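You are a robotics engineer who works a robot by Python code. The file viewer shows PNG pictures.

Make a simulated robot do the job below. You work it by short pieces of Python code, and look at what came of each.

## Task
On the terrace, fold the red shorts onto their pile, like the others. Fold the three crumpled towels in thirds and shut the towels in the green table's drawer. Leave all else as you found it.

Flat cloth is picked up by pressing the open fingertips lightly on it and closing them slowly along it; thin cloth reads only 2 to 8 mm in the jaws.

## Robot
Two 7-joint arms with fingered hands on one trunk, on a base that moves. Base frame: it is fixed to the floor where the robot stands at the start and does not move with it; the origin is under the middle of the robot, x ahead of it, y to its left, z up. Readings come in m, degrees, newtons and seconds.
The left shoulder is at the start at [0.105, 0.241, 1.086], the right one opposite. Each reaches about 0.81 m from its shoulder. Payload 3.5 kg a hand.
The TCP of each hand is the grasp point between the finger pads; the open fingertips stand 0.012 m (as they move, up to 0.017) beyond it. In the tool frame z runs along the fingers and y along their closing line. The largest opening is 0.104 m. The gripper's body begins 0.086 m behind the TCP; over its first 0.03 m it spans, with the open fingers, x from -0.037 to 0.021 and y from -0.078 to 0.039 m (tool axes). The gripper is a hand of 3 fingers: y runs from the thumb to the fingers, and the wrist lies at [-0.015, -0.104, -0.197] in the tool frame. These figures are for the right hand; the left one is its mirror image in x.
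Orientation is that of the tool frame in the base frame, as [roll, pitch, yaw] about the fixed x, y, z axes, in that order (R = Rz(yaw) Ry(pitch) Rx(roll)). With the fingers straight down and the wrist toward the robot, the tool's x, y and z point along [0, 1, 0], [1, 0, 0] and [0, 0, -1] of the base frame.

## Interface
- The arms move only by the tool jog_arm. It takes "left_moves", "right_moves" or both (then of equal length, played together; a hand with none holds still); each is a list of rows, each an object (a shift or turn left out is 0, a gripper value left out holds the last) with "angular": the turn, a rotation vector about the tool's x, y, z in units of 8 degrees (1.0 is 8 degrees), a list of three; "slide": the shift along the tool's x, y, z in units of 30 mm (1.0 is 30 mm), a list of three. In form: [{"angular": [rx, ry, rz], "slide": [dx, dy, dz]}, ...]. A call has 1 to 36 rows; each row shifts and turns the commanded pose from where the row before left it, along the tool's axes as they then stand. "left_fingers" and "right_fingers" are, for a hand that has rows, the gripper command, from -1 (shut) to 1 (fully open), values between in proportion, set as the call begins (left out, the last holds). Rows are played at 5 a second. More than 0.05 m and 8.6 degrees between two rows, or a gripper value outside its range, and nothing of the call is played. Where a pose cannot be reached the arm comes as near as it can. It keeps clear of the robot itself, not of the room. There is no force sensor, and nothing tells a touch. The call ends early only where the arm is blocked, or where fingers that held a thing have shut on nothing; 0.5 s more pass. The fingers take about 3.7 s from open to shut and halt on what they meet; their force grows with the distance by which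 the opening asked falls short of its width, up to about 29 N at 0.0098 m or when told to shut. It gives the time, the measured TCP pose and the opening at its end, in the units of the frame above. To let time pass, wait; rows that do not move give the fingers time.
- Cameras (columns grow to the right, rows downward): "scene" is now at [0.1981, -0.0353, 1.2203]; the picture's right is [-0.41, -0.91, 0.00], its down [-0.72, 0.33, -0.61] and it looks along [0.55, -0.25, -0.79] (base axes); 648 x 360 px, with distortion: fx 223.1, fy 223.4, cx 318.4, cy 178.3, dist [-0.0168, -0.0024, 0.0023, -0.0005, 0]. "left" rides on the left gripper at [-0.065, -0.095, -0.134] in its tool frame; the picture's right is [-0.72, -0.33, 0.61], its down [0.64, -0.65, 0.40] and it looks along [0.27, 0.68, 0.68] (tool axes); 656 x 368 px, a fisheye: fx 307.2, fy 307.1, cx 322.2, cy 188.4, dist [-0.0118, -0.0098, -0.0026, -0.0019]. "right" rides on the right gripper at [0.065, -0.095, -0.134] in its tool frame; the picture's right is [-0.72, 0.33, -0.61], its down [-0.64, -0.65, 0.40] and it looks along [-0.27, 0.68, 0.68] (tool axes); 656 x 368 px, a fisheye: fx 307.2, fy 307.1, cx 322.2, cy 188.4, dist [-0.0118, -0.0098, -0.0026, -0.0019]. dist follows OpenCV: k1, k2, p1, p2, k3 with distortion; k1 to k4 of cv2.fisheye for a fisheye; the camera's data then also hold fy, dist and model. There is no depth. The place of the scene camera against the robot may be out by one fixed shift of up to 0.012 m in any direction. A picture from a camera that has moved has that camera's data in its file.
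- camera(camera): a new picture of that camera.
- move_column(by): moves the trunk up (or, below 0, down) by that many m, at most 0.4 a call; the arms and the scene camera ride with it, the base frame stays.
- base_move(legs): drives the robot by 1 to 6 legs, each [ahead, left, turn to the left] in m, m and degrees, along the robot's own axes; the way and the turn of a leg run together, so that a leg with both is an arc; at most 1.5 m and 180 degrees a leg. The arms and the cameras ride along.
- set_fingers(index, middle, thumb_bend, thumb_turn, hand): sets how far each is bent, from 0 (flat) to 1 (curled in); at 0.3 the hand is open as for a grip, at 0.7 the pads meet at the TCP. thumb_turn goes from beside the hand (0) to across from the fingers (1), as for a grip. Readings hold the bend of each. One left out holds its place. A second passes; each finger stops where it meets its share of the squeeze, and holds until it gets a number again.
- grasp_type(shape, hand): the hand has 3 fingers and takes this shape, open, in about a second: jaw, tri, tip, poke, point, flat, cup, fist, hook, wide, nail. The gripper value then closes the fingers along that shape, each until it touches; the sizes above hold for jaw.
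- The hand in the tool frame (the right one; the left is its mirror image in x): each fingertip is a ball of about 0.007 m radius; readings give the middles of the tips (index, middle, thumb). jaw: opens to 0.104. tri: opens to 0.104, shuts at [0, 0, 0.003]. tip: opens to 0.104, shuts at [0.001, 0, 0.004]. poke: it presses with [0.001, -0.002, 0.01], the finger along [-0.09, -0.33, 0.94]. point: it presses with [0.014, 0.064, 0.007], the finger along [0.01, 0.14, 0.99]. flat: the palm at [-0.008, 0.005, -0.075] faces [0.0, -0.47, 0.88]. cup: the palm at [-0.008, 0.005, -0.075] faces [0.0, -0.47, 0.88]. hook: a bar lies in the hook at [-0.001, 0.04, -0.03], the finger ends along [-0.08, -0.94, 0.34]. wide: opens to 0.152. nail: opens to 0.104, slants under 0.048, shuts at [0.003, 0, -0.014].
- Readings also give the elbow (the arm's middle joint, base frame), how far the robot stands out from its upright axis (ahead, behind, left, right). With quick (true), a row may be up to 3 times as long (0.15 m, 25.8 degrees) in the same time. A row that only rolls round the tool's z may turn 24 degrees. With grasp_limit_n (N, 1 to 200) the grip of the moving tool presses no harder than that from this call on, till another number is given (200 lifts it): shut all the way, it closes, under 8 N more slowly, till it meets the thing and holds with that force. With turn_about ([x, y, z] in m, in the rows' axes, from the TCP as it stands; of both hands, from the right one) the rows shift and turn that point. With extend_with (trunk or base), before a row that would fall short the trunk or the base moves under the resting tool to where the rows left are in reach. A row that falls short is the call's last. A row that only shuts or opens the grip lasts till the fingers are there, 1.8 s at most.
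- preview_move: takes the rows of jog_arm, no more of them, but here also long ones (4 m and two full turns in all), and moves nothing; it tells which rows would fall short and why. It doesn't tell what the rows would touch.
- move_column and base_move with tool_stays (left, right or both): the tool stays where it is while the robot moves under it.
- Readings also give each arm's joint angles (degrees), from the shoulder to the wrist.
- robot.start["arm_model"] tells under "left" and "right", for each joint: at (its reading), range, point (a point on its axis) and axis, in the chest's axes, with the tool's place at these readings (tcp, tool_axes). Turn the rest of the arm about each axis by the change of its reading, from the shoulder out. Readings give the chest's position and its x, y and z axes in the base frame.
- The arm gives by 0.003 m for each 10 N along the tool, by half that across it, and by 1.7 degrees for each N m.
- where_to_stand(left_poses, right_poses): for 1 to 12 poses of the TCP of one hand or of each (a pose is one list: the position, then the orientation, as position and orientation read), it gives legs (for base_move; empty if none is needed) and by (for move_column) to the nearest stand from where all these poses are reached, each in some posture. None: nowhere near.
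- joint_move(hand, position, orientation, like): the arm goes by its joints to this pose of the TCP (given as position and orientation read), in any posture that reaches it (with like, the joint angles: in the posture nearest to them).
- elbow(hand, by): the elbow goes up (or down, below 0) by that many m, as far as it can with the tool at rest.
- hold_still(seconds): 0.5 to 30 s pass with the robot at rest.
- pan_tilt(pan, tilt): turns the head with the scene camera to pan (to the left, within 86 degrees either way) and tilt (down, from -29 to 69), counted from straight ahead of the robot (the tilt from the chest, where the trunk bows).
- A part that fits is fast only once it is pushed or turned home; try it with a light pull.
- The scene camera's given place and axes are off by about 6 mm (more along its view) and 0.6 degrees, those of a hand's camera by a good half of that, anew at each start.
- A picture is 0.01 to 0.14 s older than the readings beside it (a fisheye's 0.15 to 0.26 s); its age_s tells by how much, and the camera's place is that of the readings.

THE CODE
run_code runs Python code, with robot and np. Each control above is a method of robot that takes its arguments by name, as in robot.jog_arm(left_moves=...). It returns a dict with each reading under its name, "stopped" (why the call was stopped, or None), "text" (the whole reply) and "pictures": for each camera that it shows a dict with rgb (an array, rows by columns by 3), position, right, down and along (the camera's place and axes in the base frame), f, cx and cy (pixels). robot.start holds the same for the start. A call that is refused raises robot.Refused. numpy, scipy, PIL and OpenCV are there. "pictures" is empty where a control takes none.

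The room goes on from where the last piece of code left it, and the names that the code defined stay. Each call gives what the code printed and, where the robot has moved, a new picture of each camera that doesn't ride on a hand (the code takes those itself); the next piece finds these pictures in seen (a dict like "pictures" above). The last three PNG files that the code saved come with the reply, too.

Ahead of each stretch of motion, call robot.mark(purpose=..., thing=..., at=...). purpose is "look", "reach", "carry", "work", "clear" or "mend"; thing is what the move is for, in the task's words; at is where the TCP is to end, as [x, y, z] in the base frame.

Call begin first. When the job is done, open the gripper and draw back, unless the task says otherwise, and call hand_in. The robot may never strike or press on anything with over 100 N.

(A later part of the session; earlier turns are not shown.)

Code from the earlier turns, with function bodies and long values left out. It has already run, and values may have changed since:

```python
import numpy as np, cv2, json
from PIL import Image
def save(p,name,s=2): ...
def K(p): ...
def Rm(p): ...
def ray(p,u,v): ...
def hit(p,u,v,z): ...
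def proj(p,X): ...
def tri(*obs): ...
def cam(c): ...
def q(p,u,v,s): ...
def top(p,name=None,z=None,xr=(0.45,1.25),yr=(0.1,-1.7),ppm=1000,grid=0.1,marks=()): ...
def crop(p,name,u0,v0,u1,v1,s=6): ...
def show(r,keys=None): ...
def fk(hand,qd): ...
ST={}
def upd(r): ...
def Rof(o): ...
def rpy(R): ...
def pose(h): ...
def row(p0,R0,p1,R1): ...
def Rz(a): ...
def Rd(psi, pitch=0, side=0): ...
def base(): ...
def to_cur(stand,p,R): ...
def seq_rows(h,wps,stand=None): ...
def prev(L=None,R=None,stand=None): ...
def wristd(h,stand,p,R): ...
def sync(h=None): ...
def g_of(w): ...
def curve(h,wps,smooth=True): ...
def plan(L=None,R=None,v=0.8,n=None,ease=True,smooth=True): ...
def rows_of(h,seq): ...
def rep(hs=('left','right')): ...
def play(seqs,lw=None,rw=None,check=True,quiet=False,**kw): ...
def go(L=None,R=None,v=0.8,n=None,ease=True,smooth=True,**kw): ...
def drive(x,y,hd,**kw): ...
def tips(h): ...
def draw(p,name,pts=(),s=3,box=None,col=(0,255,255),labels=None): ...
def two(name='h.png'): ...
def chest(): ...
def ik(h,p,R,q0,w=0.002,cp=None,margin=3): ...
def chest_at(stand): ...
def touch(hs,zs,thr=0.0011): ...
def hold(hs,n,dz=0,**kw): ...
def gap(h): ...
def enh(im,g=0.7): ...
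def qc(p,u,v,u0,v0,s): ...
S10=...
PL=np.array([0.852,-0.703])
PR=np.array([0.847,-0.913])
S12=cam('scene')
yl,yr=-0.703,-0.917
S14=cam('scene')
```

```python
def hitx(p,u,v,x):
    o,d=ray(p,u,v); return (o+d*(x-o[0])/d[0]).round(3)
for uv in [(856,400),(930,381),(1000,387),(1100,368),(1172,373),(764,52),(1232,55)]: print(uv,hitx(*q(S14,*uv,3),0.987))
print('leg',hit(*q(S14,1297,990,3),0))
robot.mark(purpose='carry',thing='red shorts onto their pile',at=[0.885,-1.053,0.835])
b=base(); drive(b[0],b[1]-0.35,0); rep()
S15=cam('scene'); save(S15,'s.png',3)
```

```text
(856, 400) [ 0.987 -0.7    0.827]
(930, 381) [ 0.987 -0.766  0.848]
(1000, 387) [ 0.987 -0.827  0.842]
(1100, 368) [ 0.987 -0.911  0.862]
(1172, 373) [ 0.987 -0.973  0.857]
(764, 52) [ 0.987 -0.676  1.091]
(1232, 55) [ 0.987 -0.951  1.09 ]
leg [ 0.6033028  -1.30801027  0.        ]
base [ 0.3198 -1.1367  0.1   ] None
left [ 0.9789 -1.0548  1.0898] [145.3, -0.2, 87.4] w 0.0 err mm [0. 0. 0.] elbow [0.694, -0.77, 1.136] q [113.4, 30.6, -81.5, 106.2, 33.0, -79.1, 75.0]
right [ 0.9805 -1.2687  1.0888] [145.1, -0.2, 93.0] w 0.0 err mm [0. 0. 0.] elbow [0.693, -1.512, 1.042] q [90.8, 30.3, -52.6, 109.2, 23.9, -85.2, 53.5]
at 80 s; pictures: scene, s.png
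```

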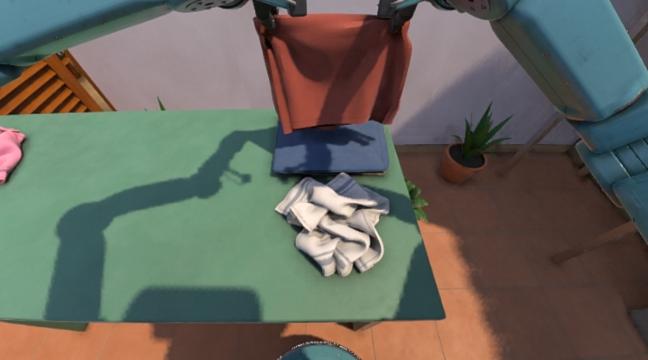

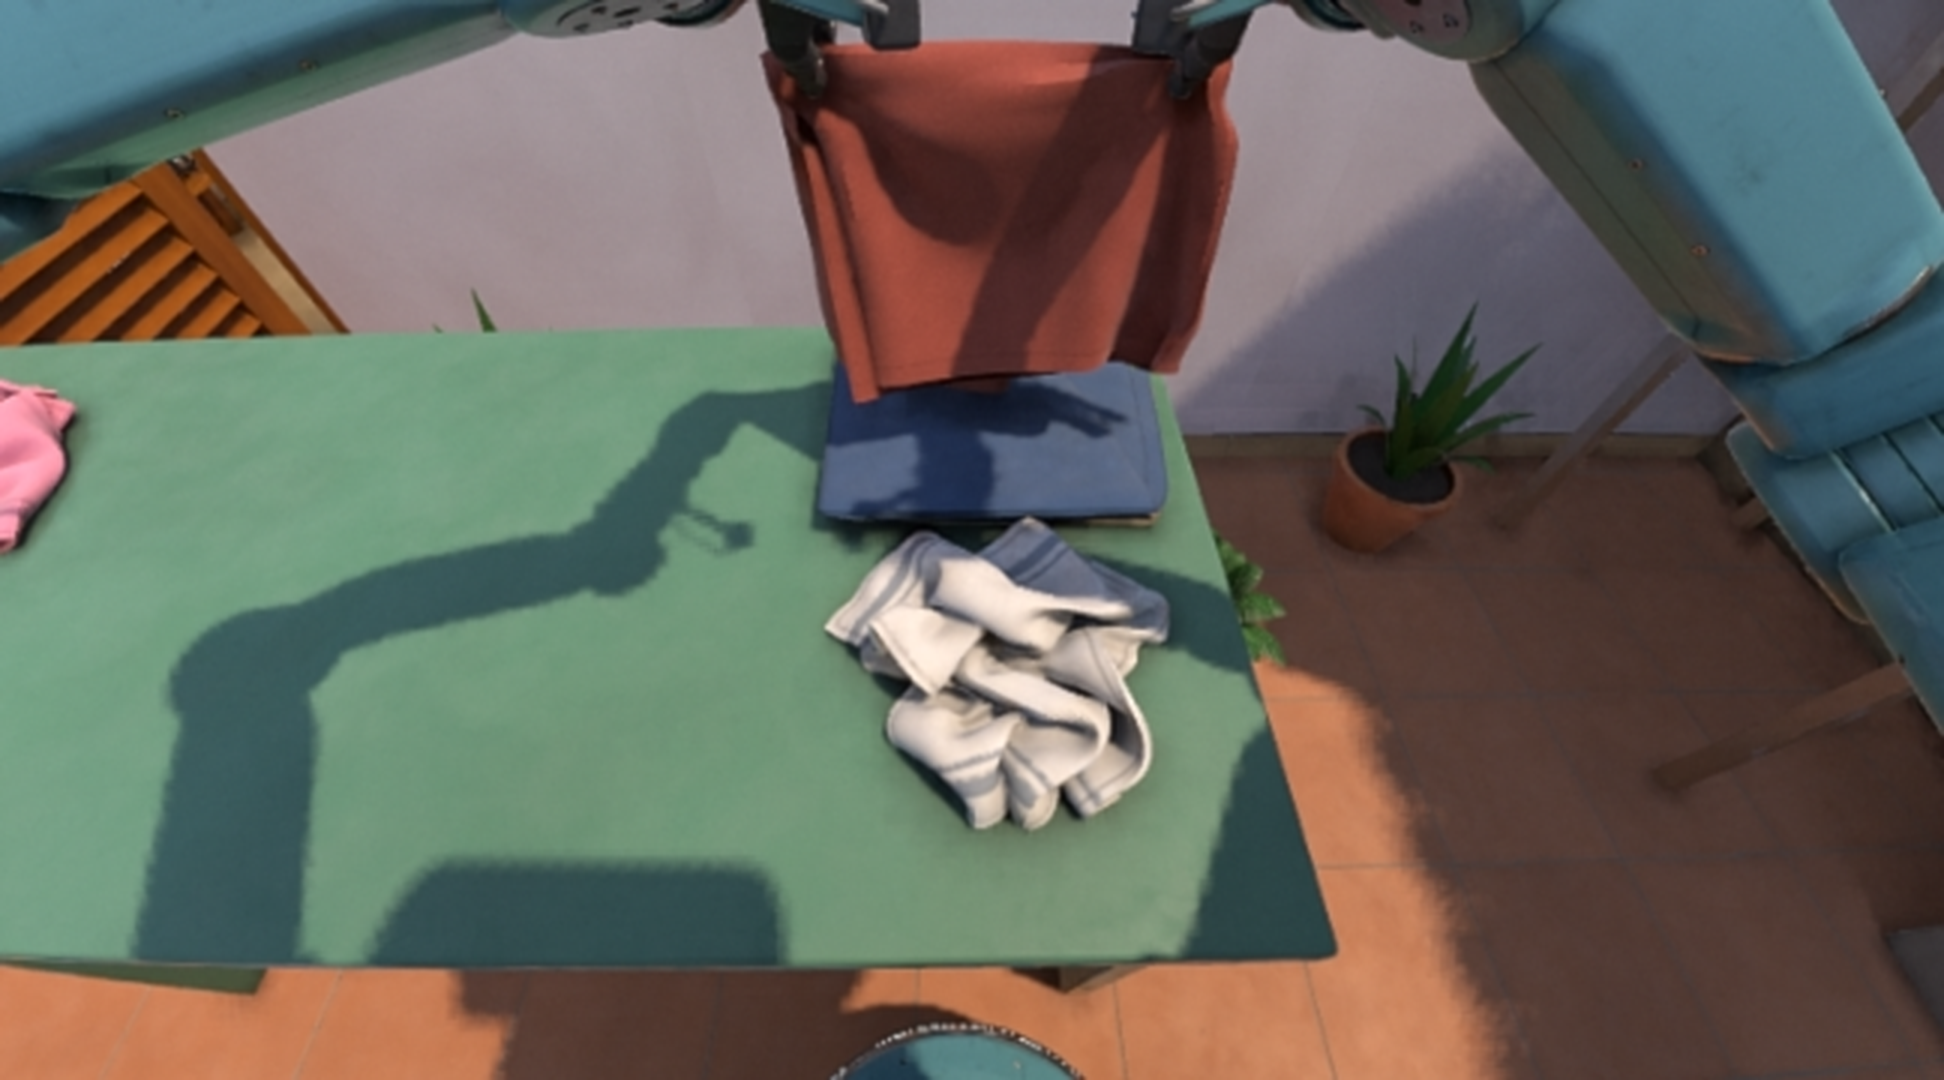

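```python
yl,yr=-1.050,-1.264
pts=[(1.10,1.09,40),(1.148,1.078,44),(1.132,1.052,44),(1.07,1.003,40),(0.97,0.91,34),(0.908,0.853,30),(0.888,0.838,30)]
r=go(L=[([x,yl,z],Rd(-2,p)) for x,z,p in pts],R=[([x+0.003,yr,z],Rd(2,p)) for x,z,p in pts],v=0.35)
print(gap('left'),gap('right'))
S16=cam('scene'); crop(S16,'s.png',220,70,460,250,7); L16,R16=two()
top(S16,'t.png',z=0.825,xr=(0.75,1.2),yr=(-0.9,-1.45),ppm=2000,grid=0.05)
```

```text
left [ 0.8887 -1.0491  0.8388] [149.6, 0.3, 87.9] w 0.0 err mm [0.7 0.9 0.8] elbow [0.672, -0.75, 0.992] q [83.6, 34.8, -95.5, 122.6, -0.9, -85.7, 94.0]
right [ 0.8914 -1.2632  0.8387] [149.8, 0.1, 92.1] w 0.0 err mm [0.4 0.8 0.7] elbow [0.606, -1.542, 0.905] q [56.1, 37.4, -64.3, 124.7, -7.6, -79.8, 69.9]
0.0149 0.0164
at 89 s; pictures: scene, s.png, h.png, t.png
```

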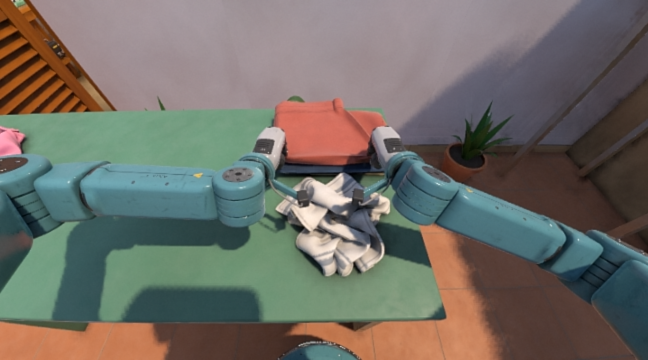

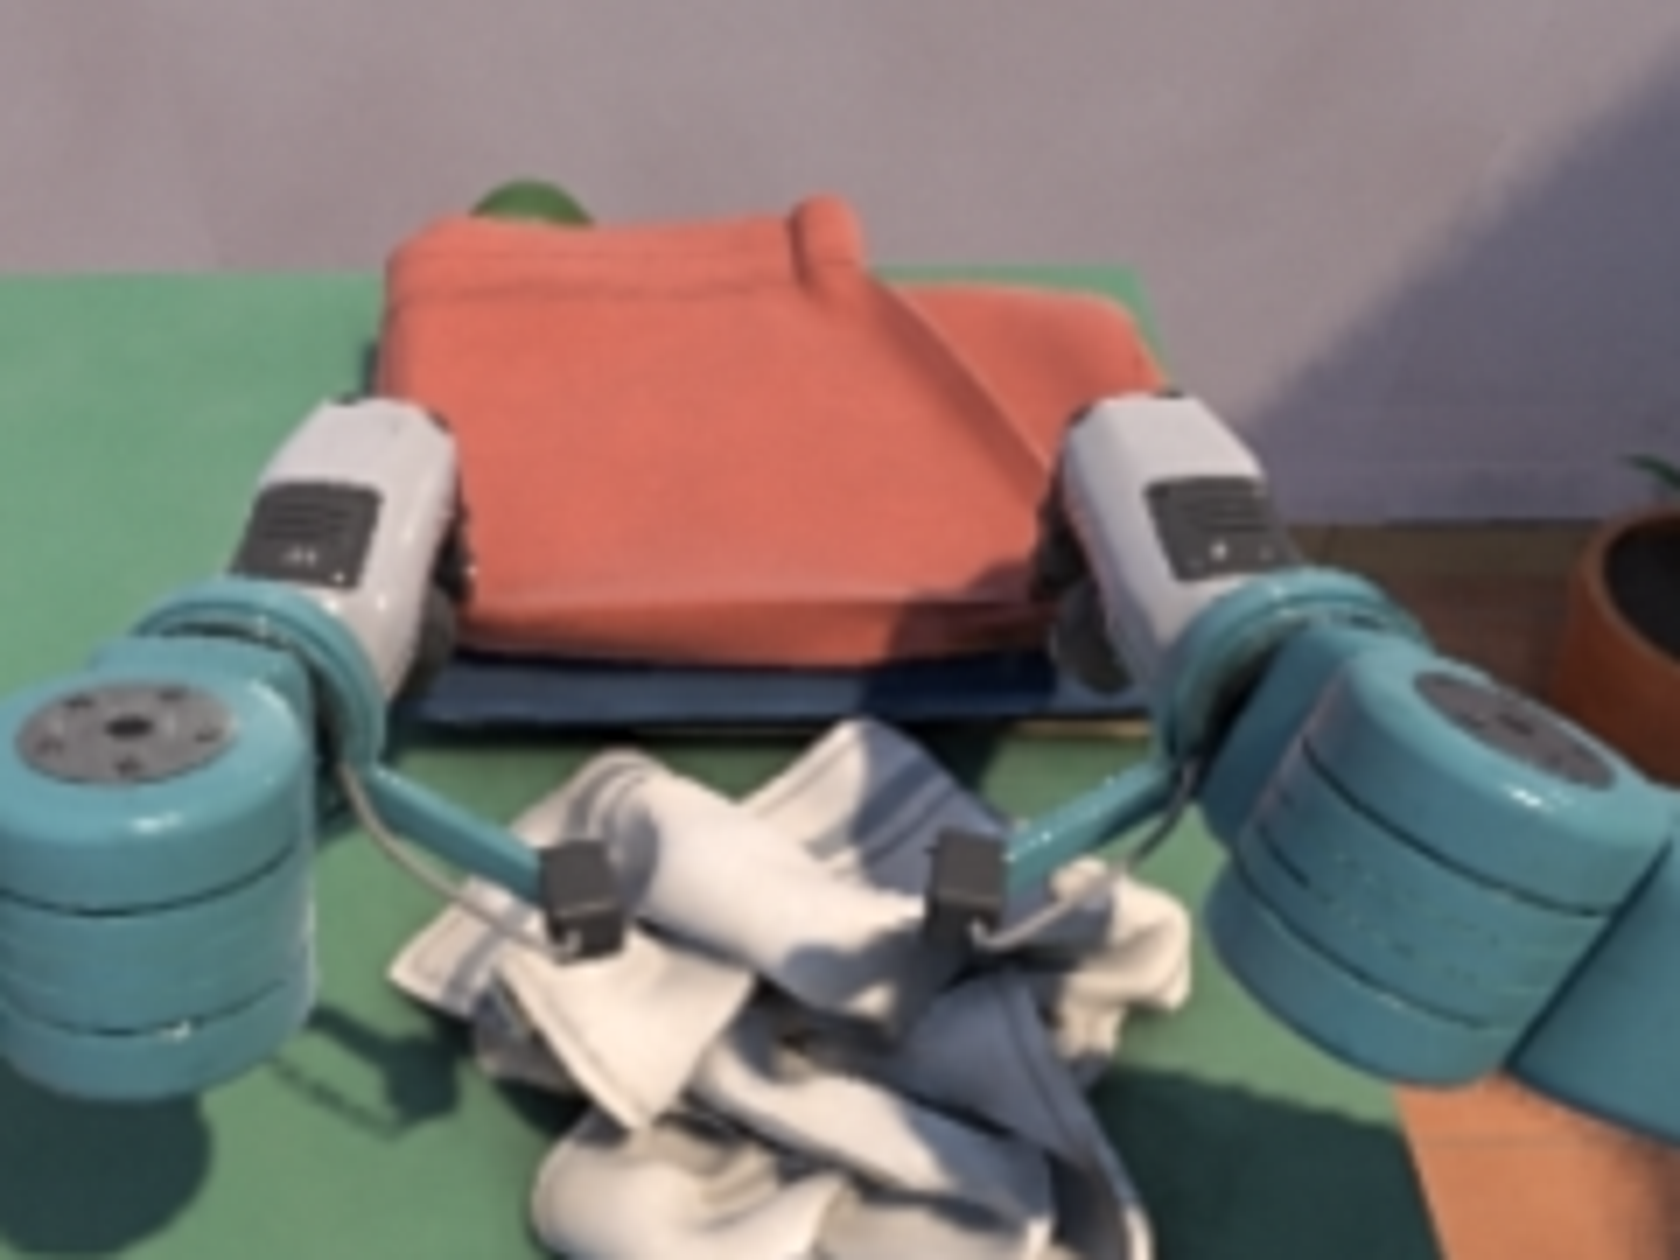

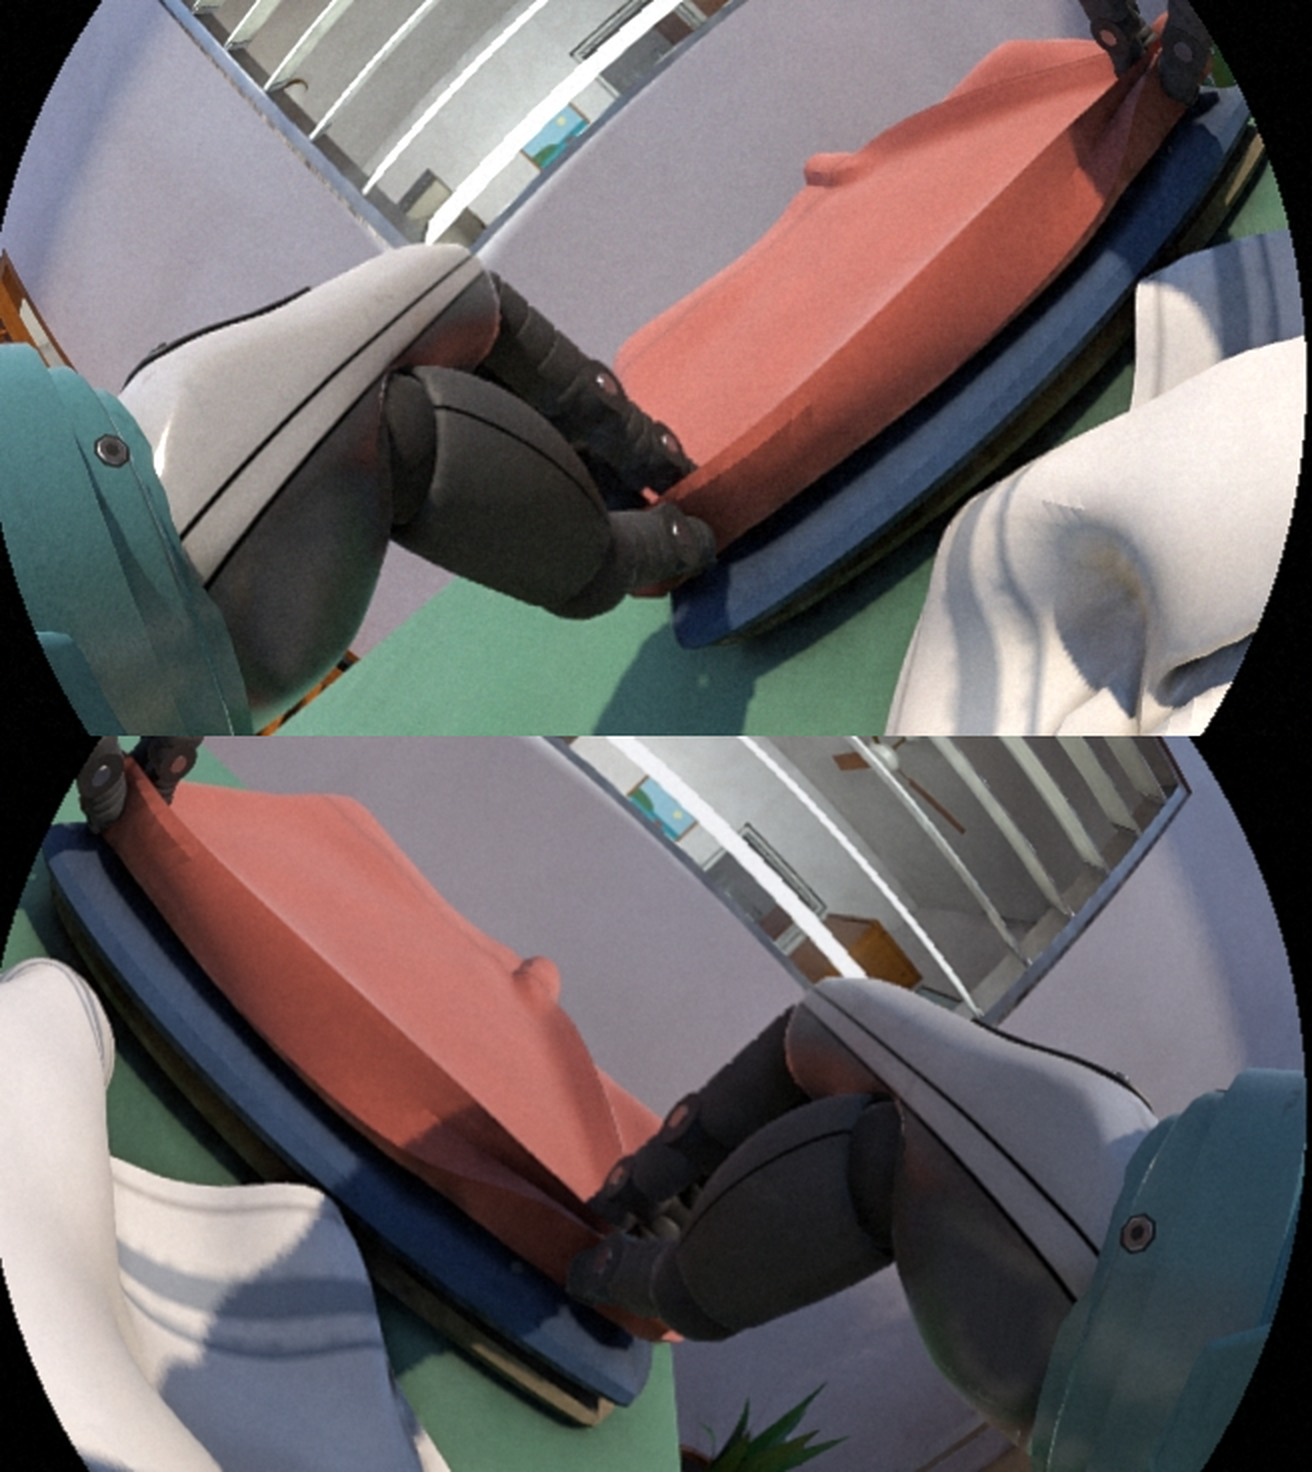

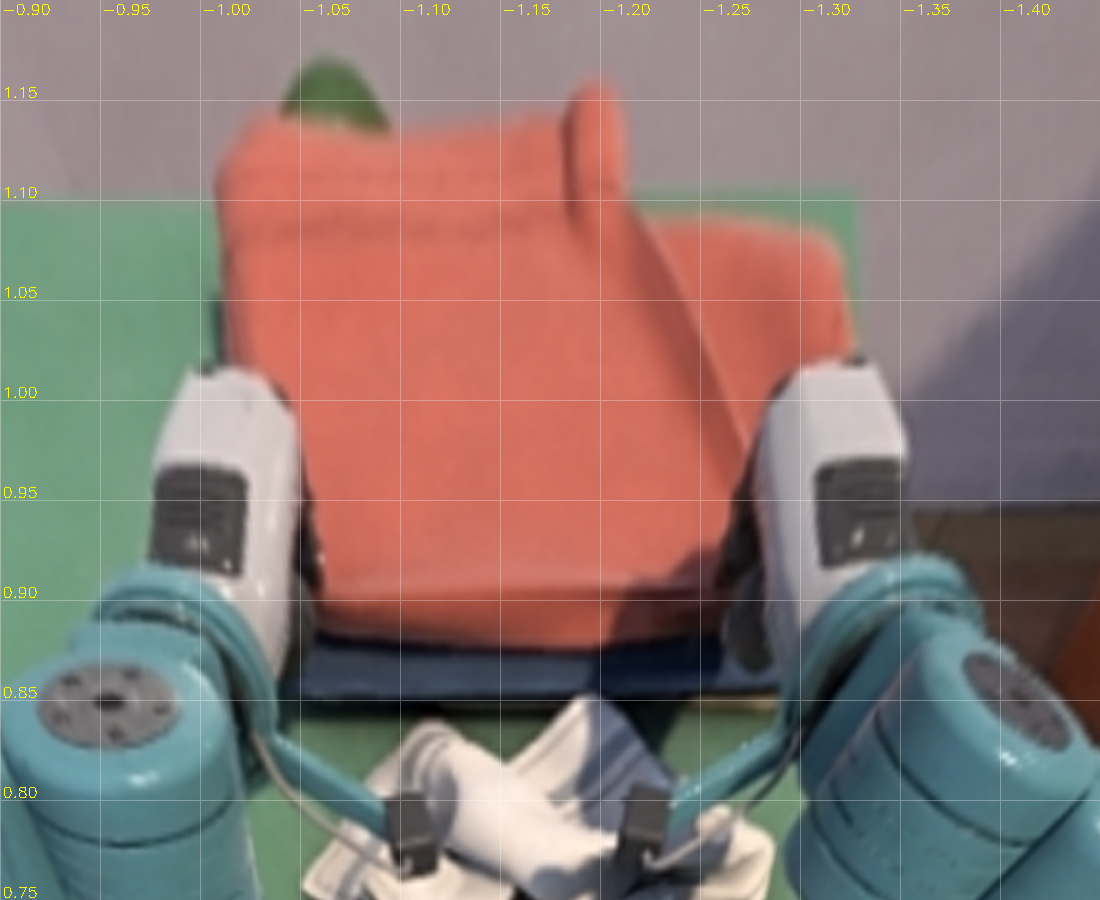

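```python
robot.mark(purpose='clear',thing='red shorts',at=[0.80,-1.03,0.95])
go(L=[([0.882,yl,0.838],Rd(-2,30))],R=[([0.885,yr,0.838],Rd(2,30))],n=1,quiet=True)
hold(['left','right'],5,lw=0.03,rw=0.03,quiet=True)
r=go(L=[([0.858,yl+0.004,0.862],Rd(-2,28)),([0.80,-0.98,0.97],Rd(-8,10))],R=[([0.861,yr-0.004,0.862],Rd(2,28)),([0.80,-1.33,0.97],Rd(8,10))],v=0.6,lw=0.05,rw=0.05)
S17=cam('scene'); crop(S17,'s.png',220,70,460,300,6); L17,R17=two()
top(S17,'t.png',z=0.825,xr=(0.55,1.2),yr=(-0.9,-1.45),ppm=2000,grid=0.05)
```

```text
left [ 0.7997 -0.9792  0.97  ] [169.7, 0.4, 81.8] w 0.0486 err mm [-0.3  0.8  0. ] elbow [0.627, -0.673, 1.085] q [101.3, 53.3, -71.9, 140.3, 55.2, -90.1, 75.1]
right [ 0.7999 -1.3294  0.9708] [169.9, -0.1, 98.1] w 0.0482 err mm [-0.1  0.6  0.8] elbow [0.619, -1.593, 0.992] q [72.3, 48.3, -38.0, 140.9, 50.5, -103.5, 57.5]
at 93 s; pictures: scene, s.png, h.png, t.png
```

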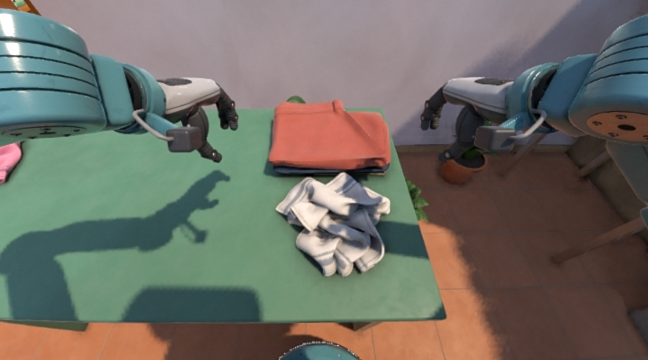

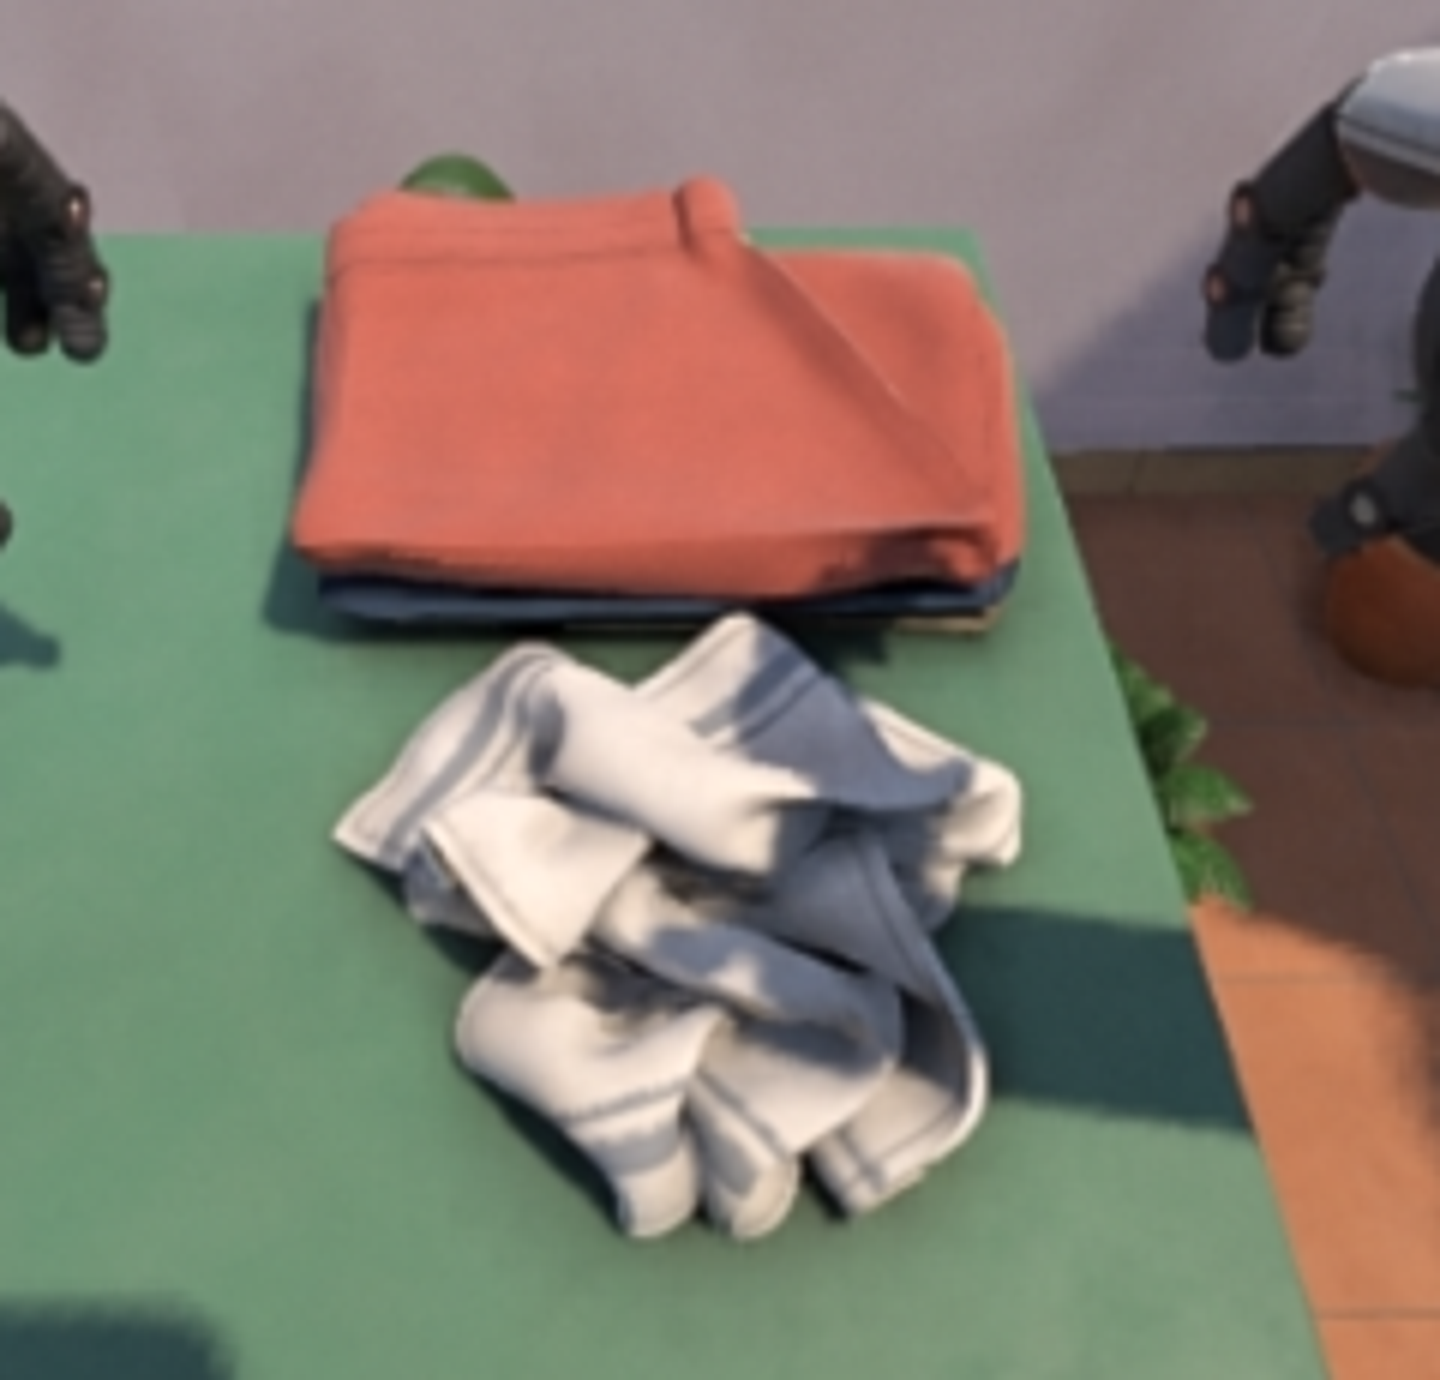

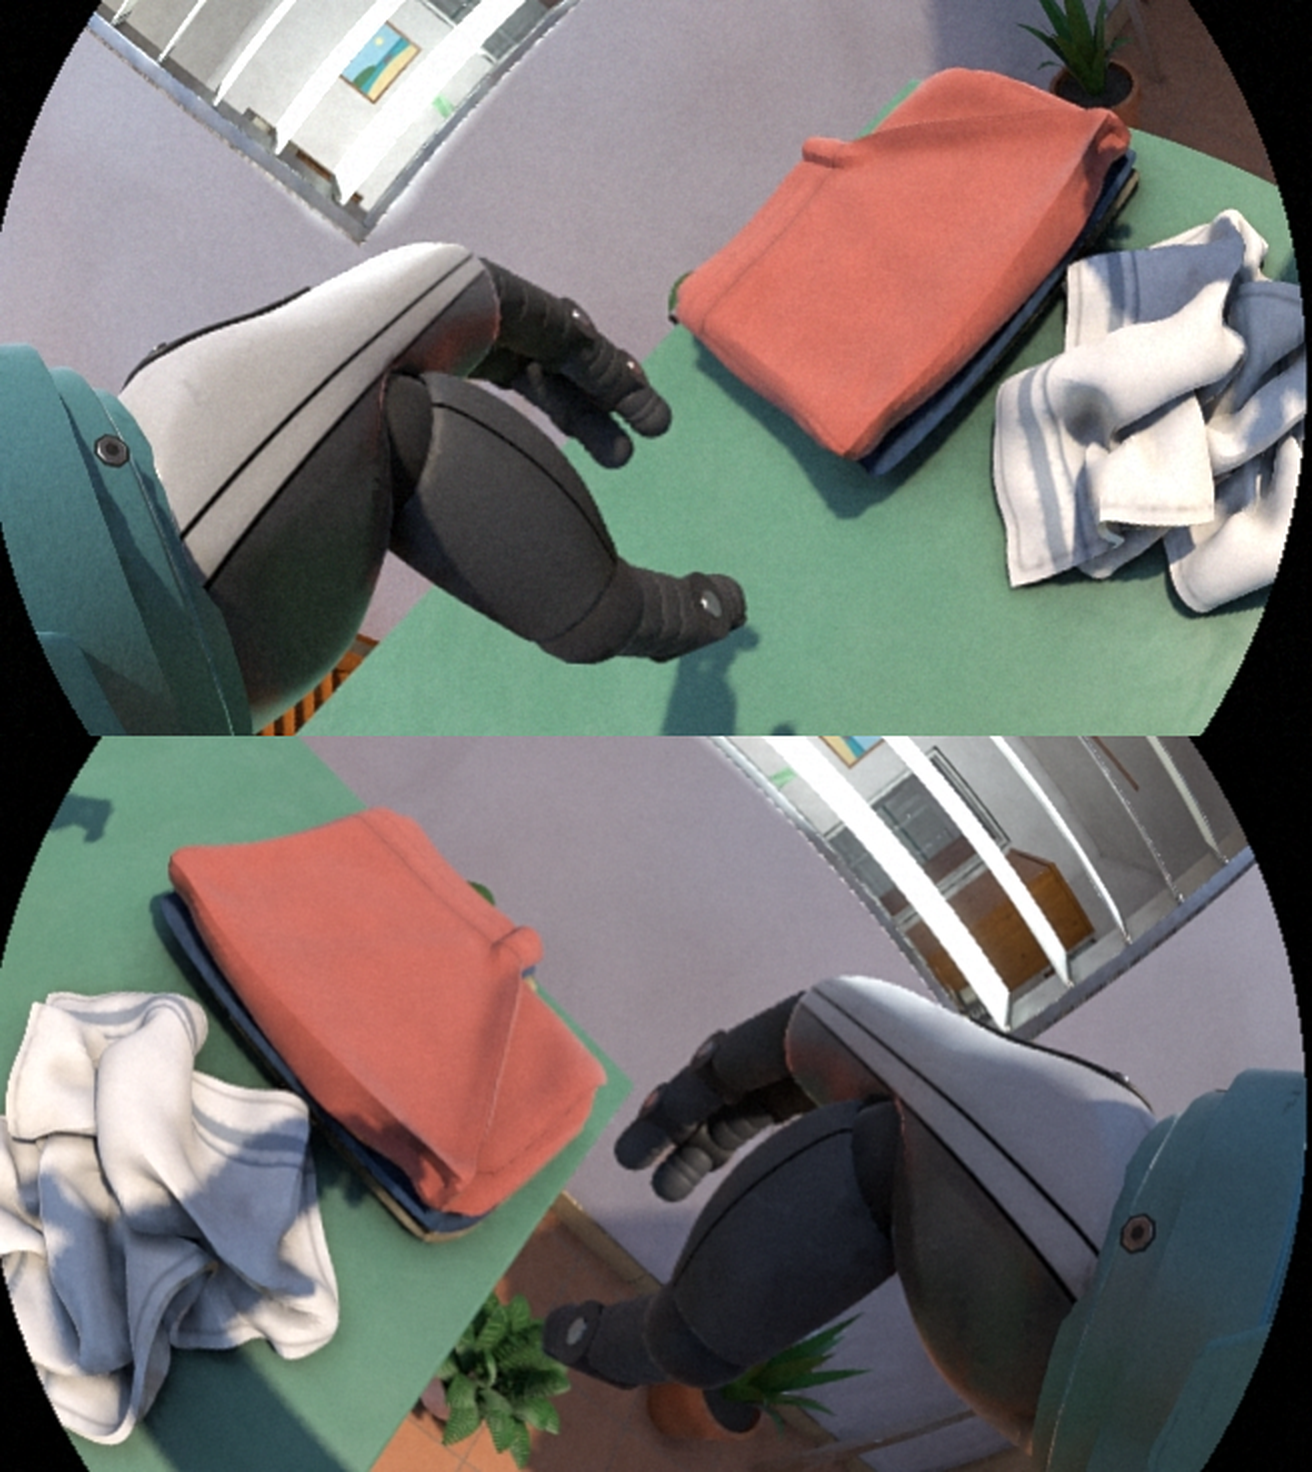

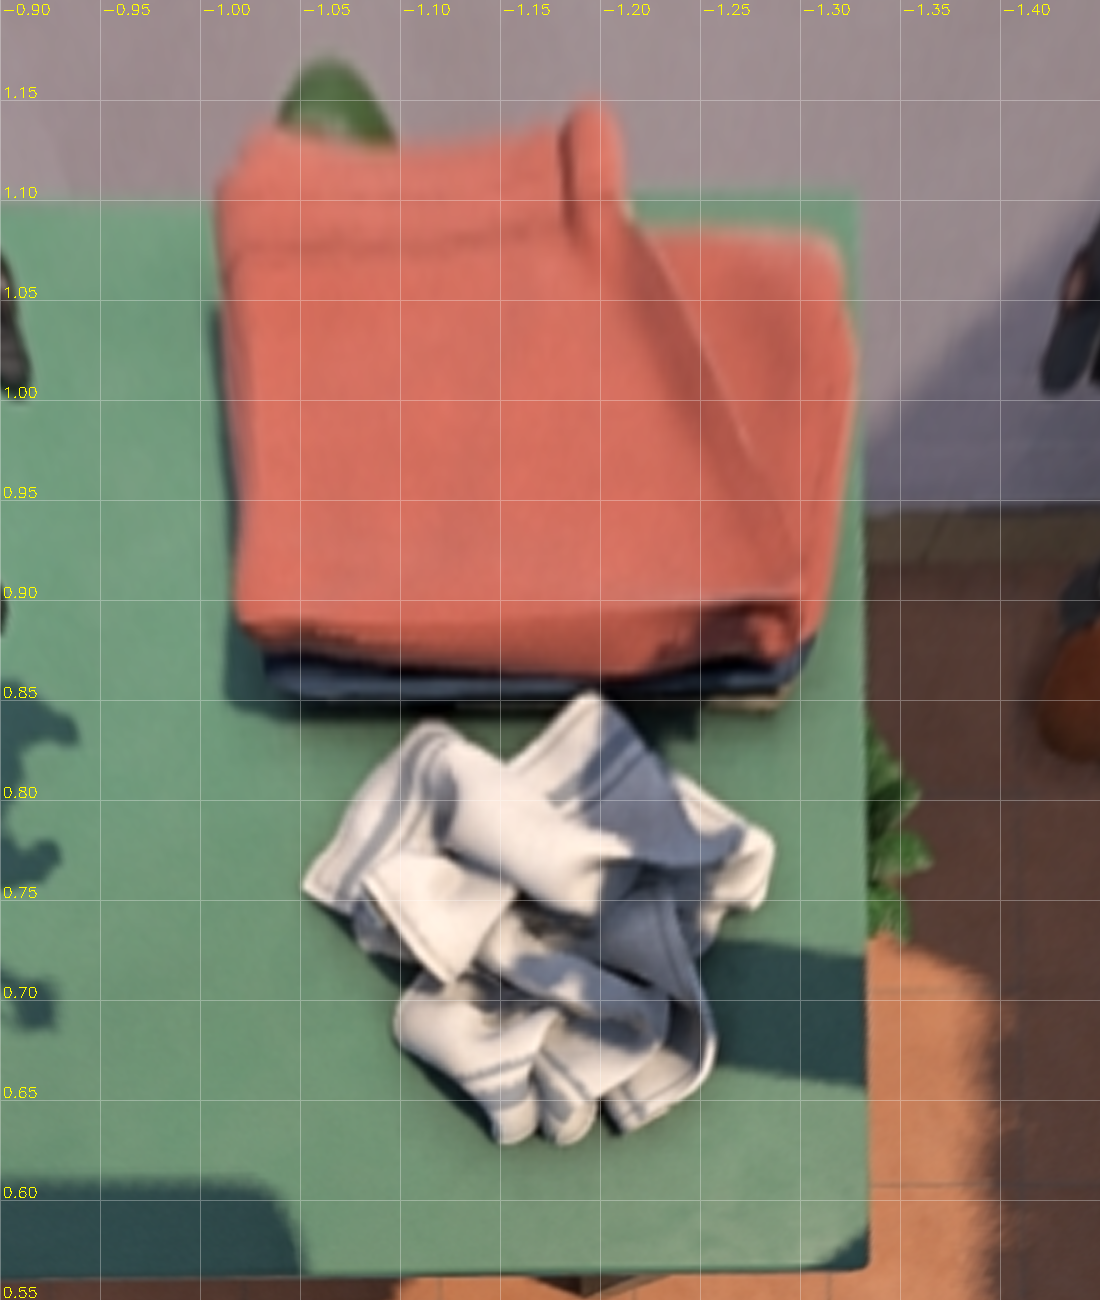

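```python
crop(L17,'c1.png',480,90,656,320,6); crop(R17,'c2.png',0,115,190,360,6)
a=np.array(Image.open('c1.png')); b=np.array(Image.open('c2.png'))
Image.fromarray(np.hstack([a[:1380],b[:1380]])).save('c.png')
print('A',tri(qc(S17,333,838,220,70,6),q(L17,1012,586,2)),tri(qc(S17,333,838,220,70,6),q(R17,47,995-736,2)))
print('B',tri(qc(S17,742,614,220,70,6),q(L17,1068,262,2),q(R17,300,1096-736,2)))
print('flap',tri(qc(S17,543,968,220,70,6),q(L17,1213,522,2)))
crop(S10,'c3.png',420,160,580,290,9)
```

```text
A (array([ 0.775 , -1.0401,  0.7858]), [0.0036, 0.0036]) (array([ 0.7722, -1.0446,  0.7939]), [0.0011, 0.0011])
B (array([ 0.8636, -1.1948,  0.8088]), [0.004, 0.0023, 0.0018])
flap (array([ 0.7095, -1.1202,  0.8153]), [0.004, 0.004])
at 93 s; pictures: c1.png, c2.png, c3.png
```

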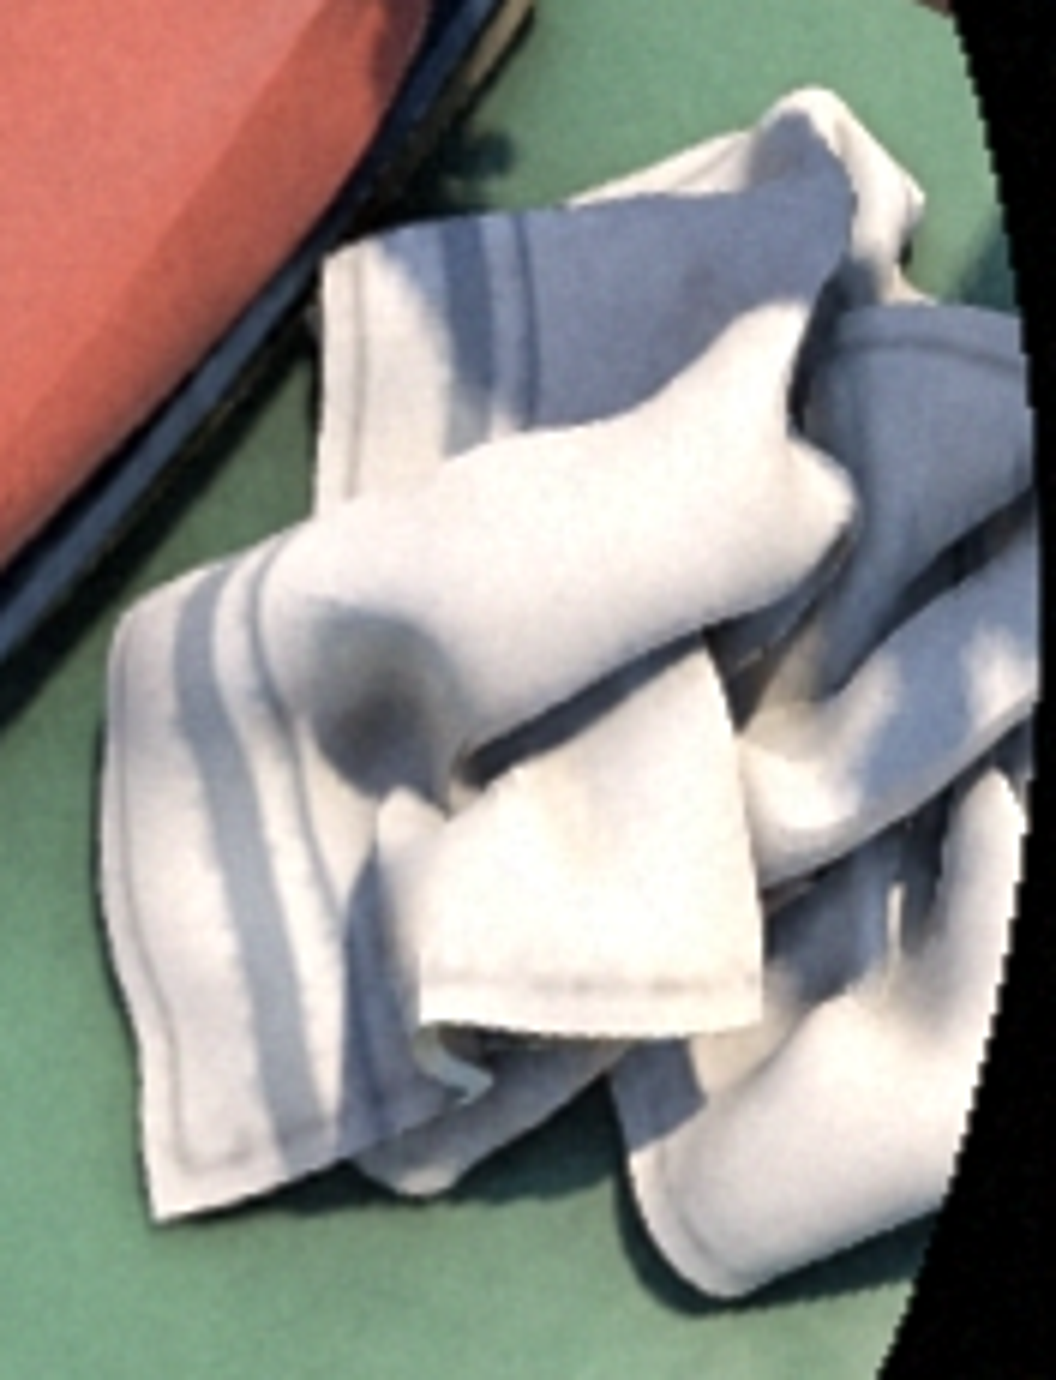

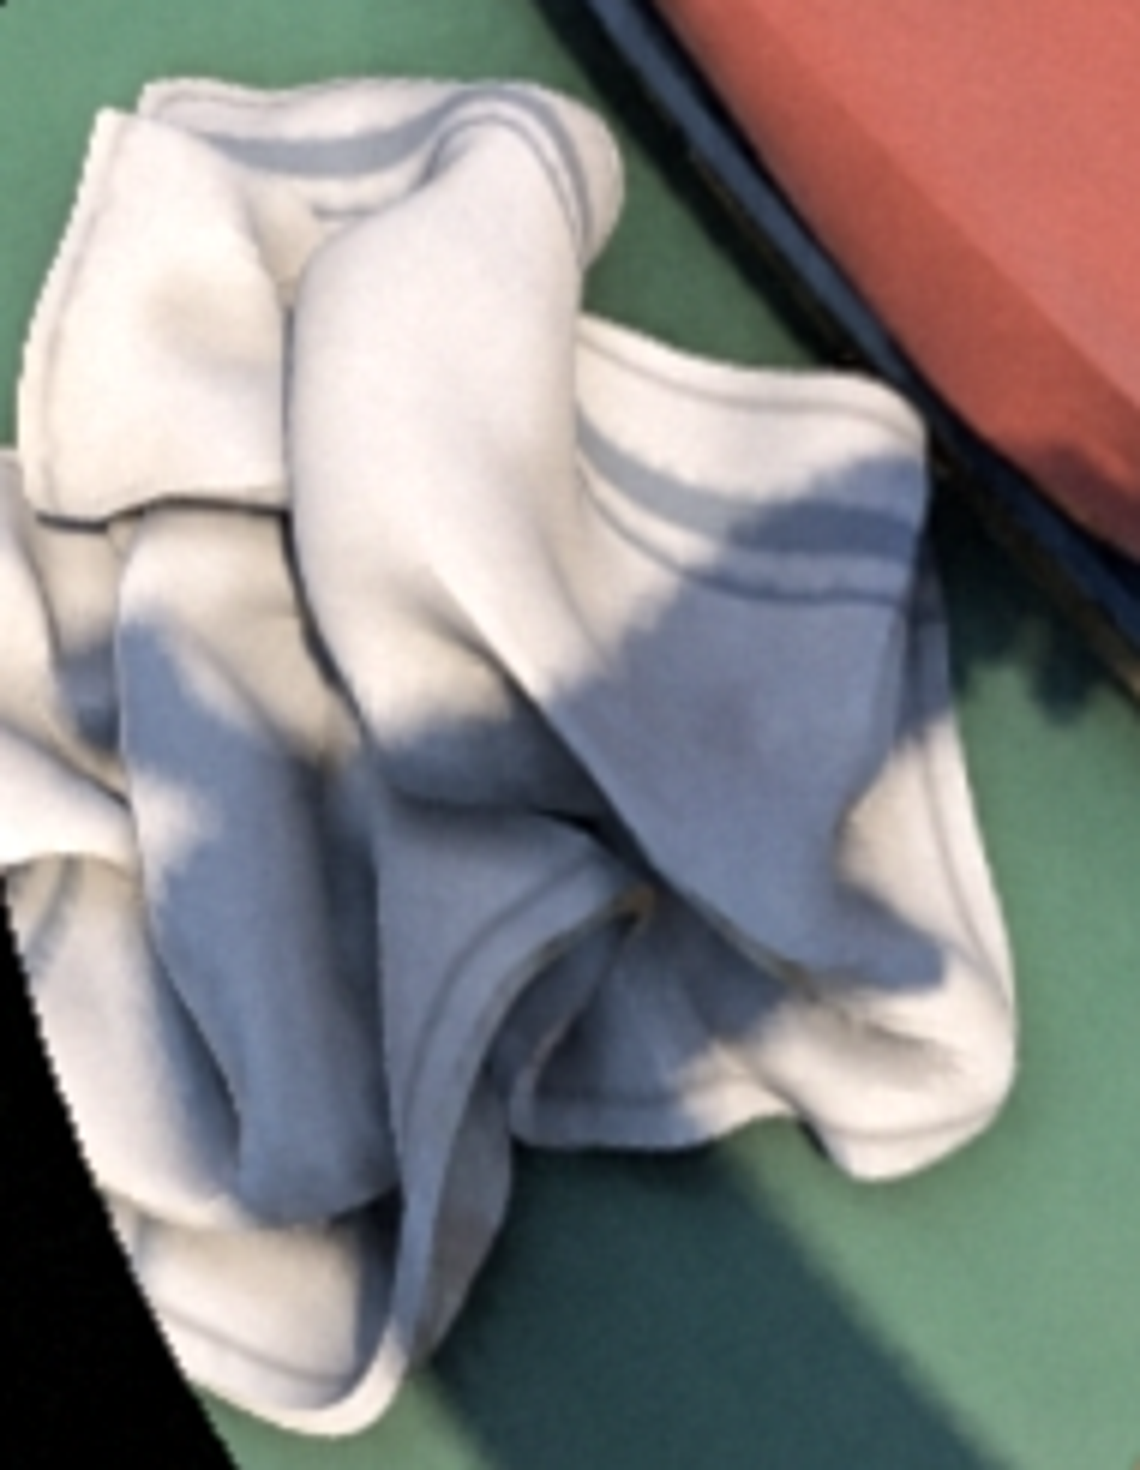

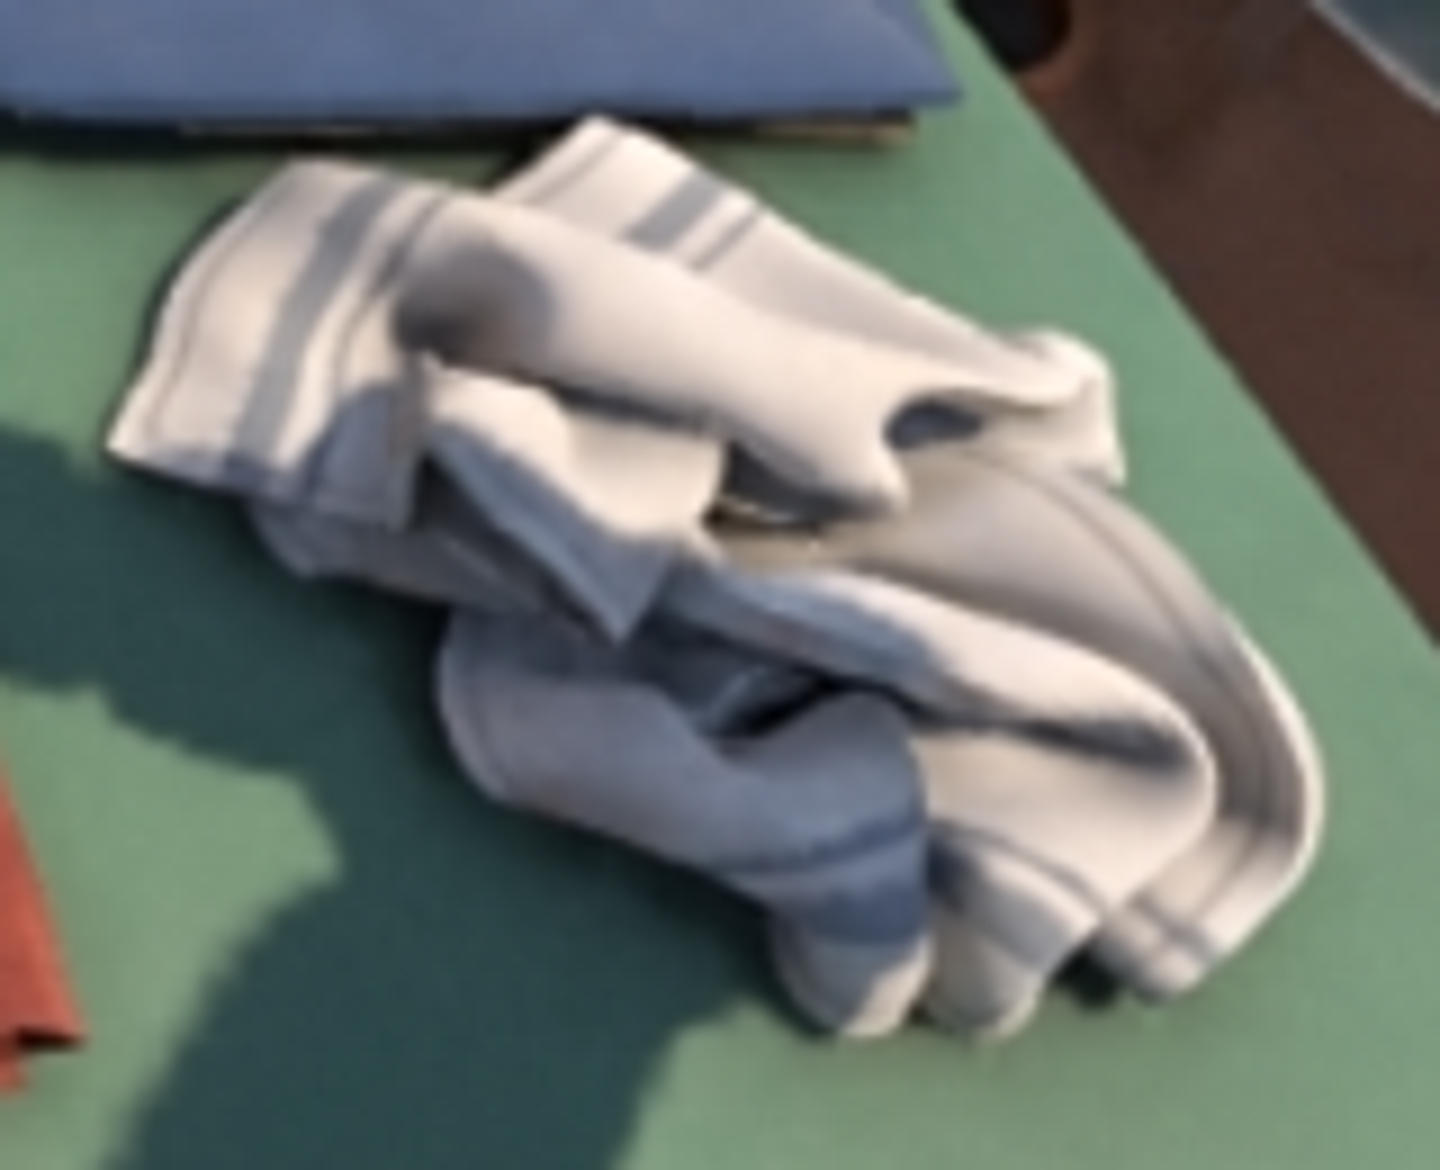

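```python
A=np.array([0.774,-1.041]); 
top(L17,'t.png',z=0.788,xr=(0.70,0.90),yr=(-0.99,-1.22),ppm=4500,grid=0.02,marks=[A])
```

```text
at 93 s; pictures: t.png
```

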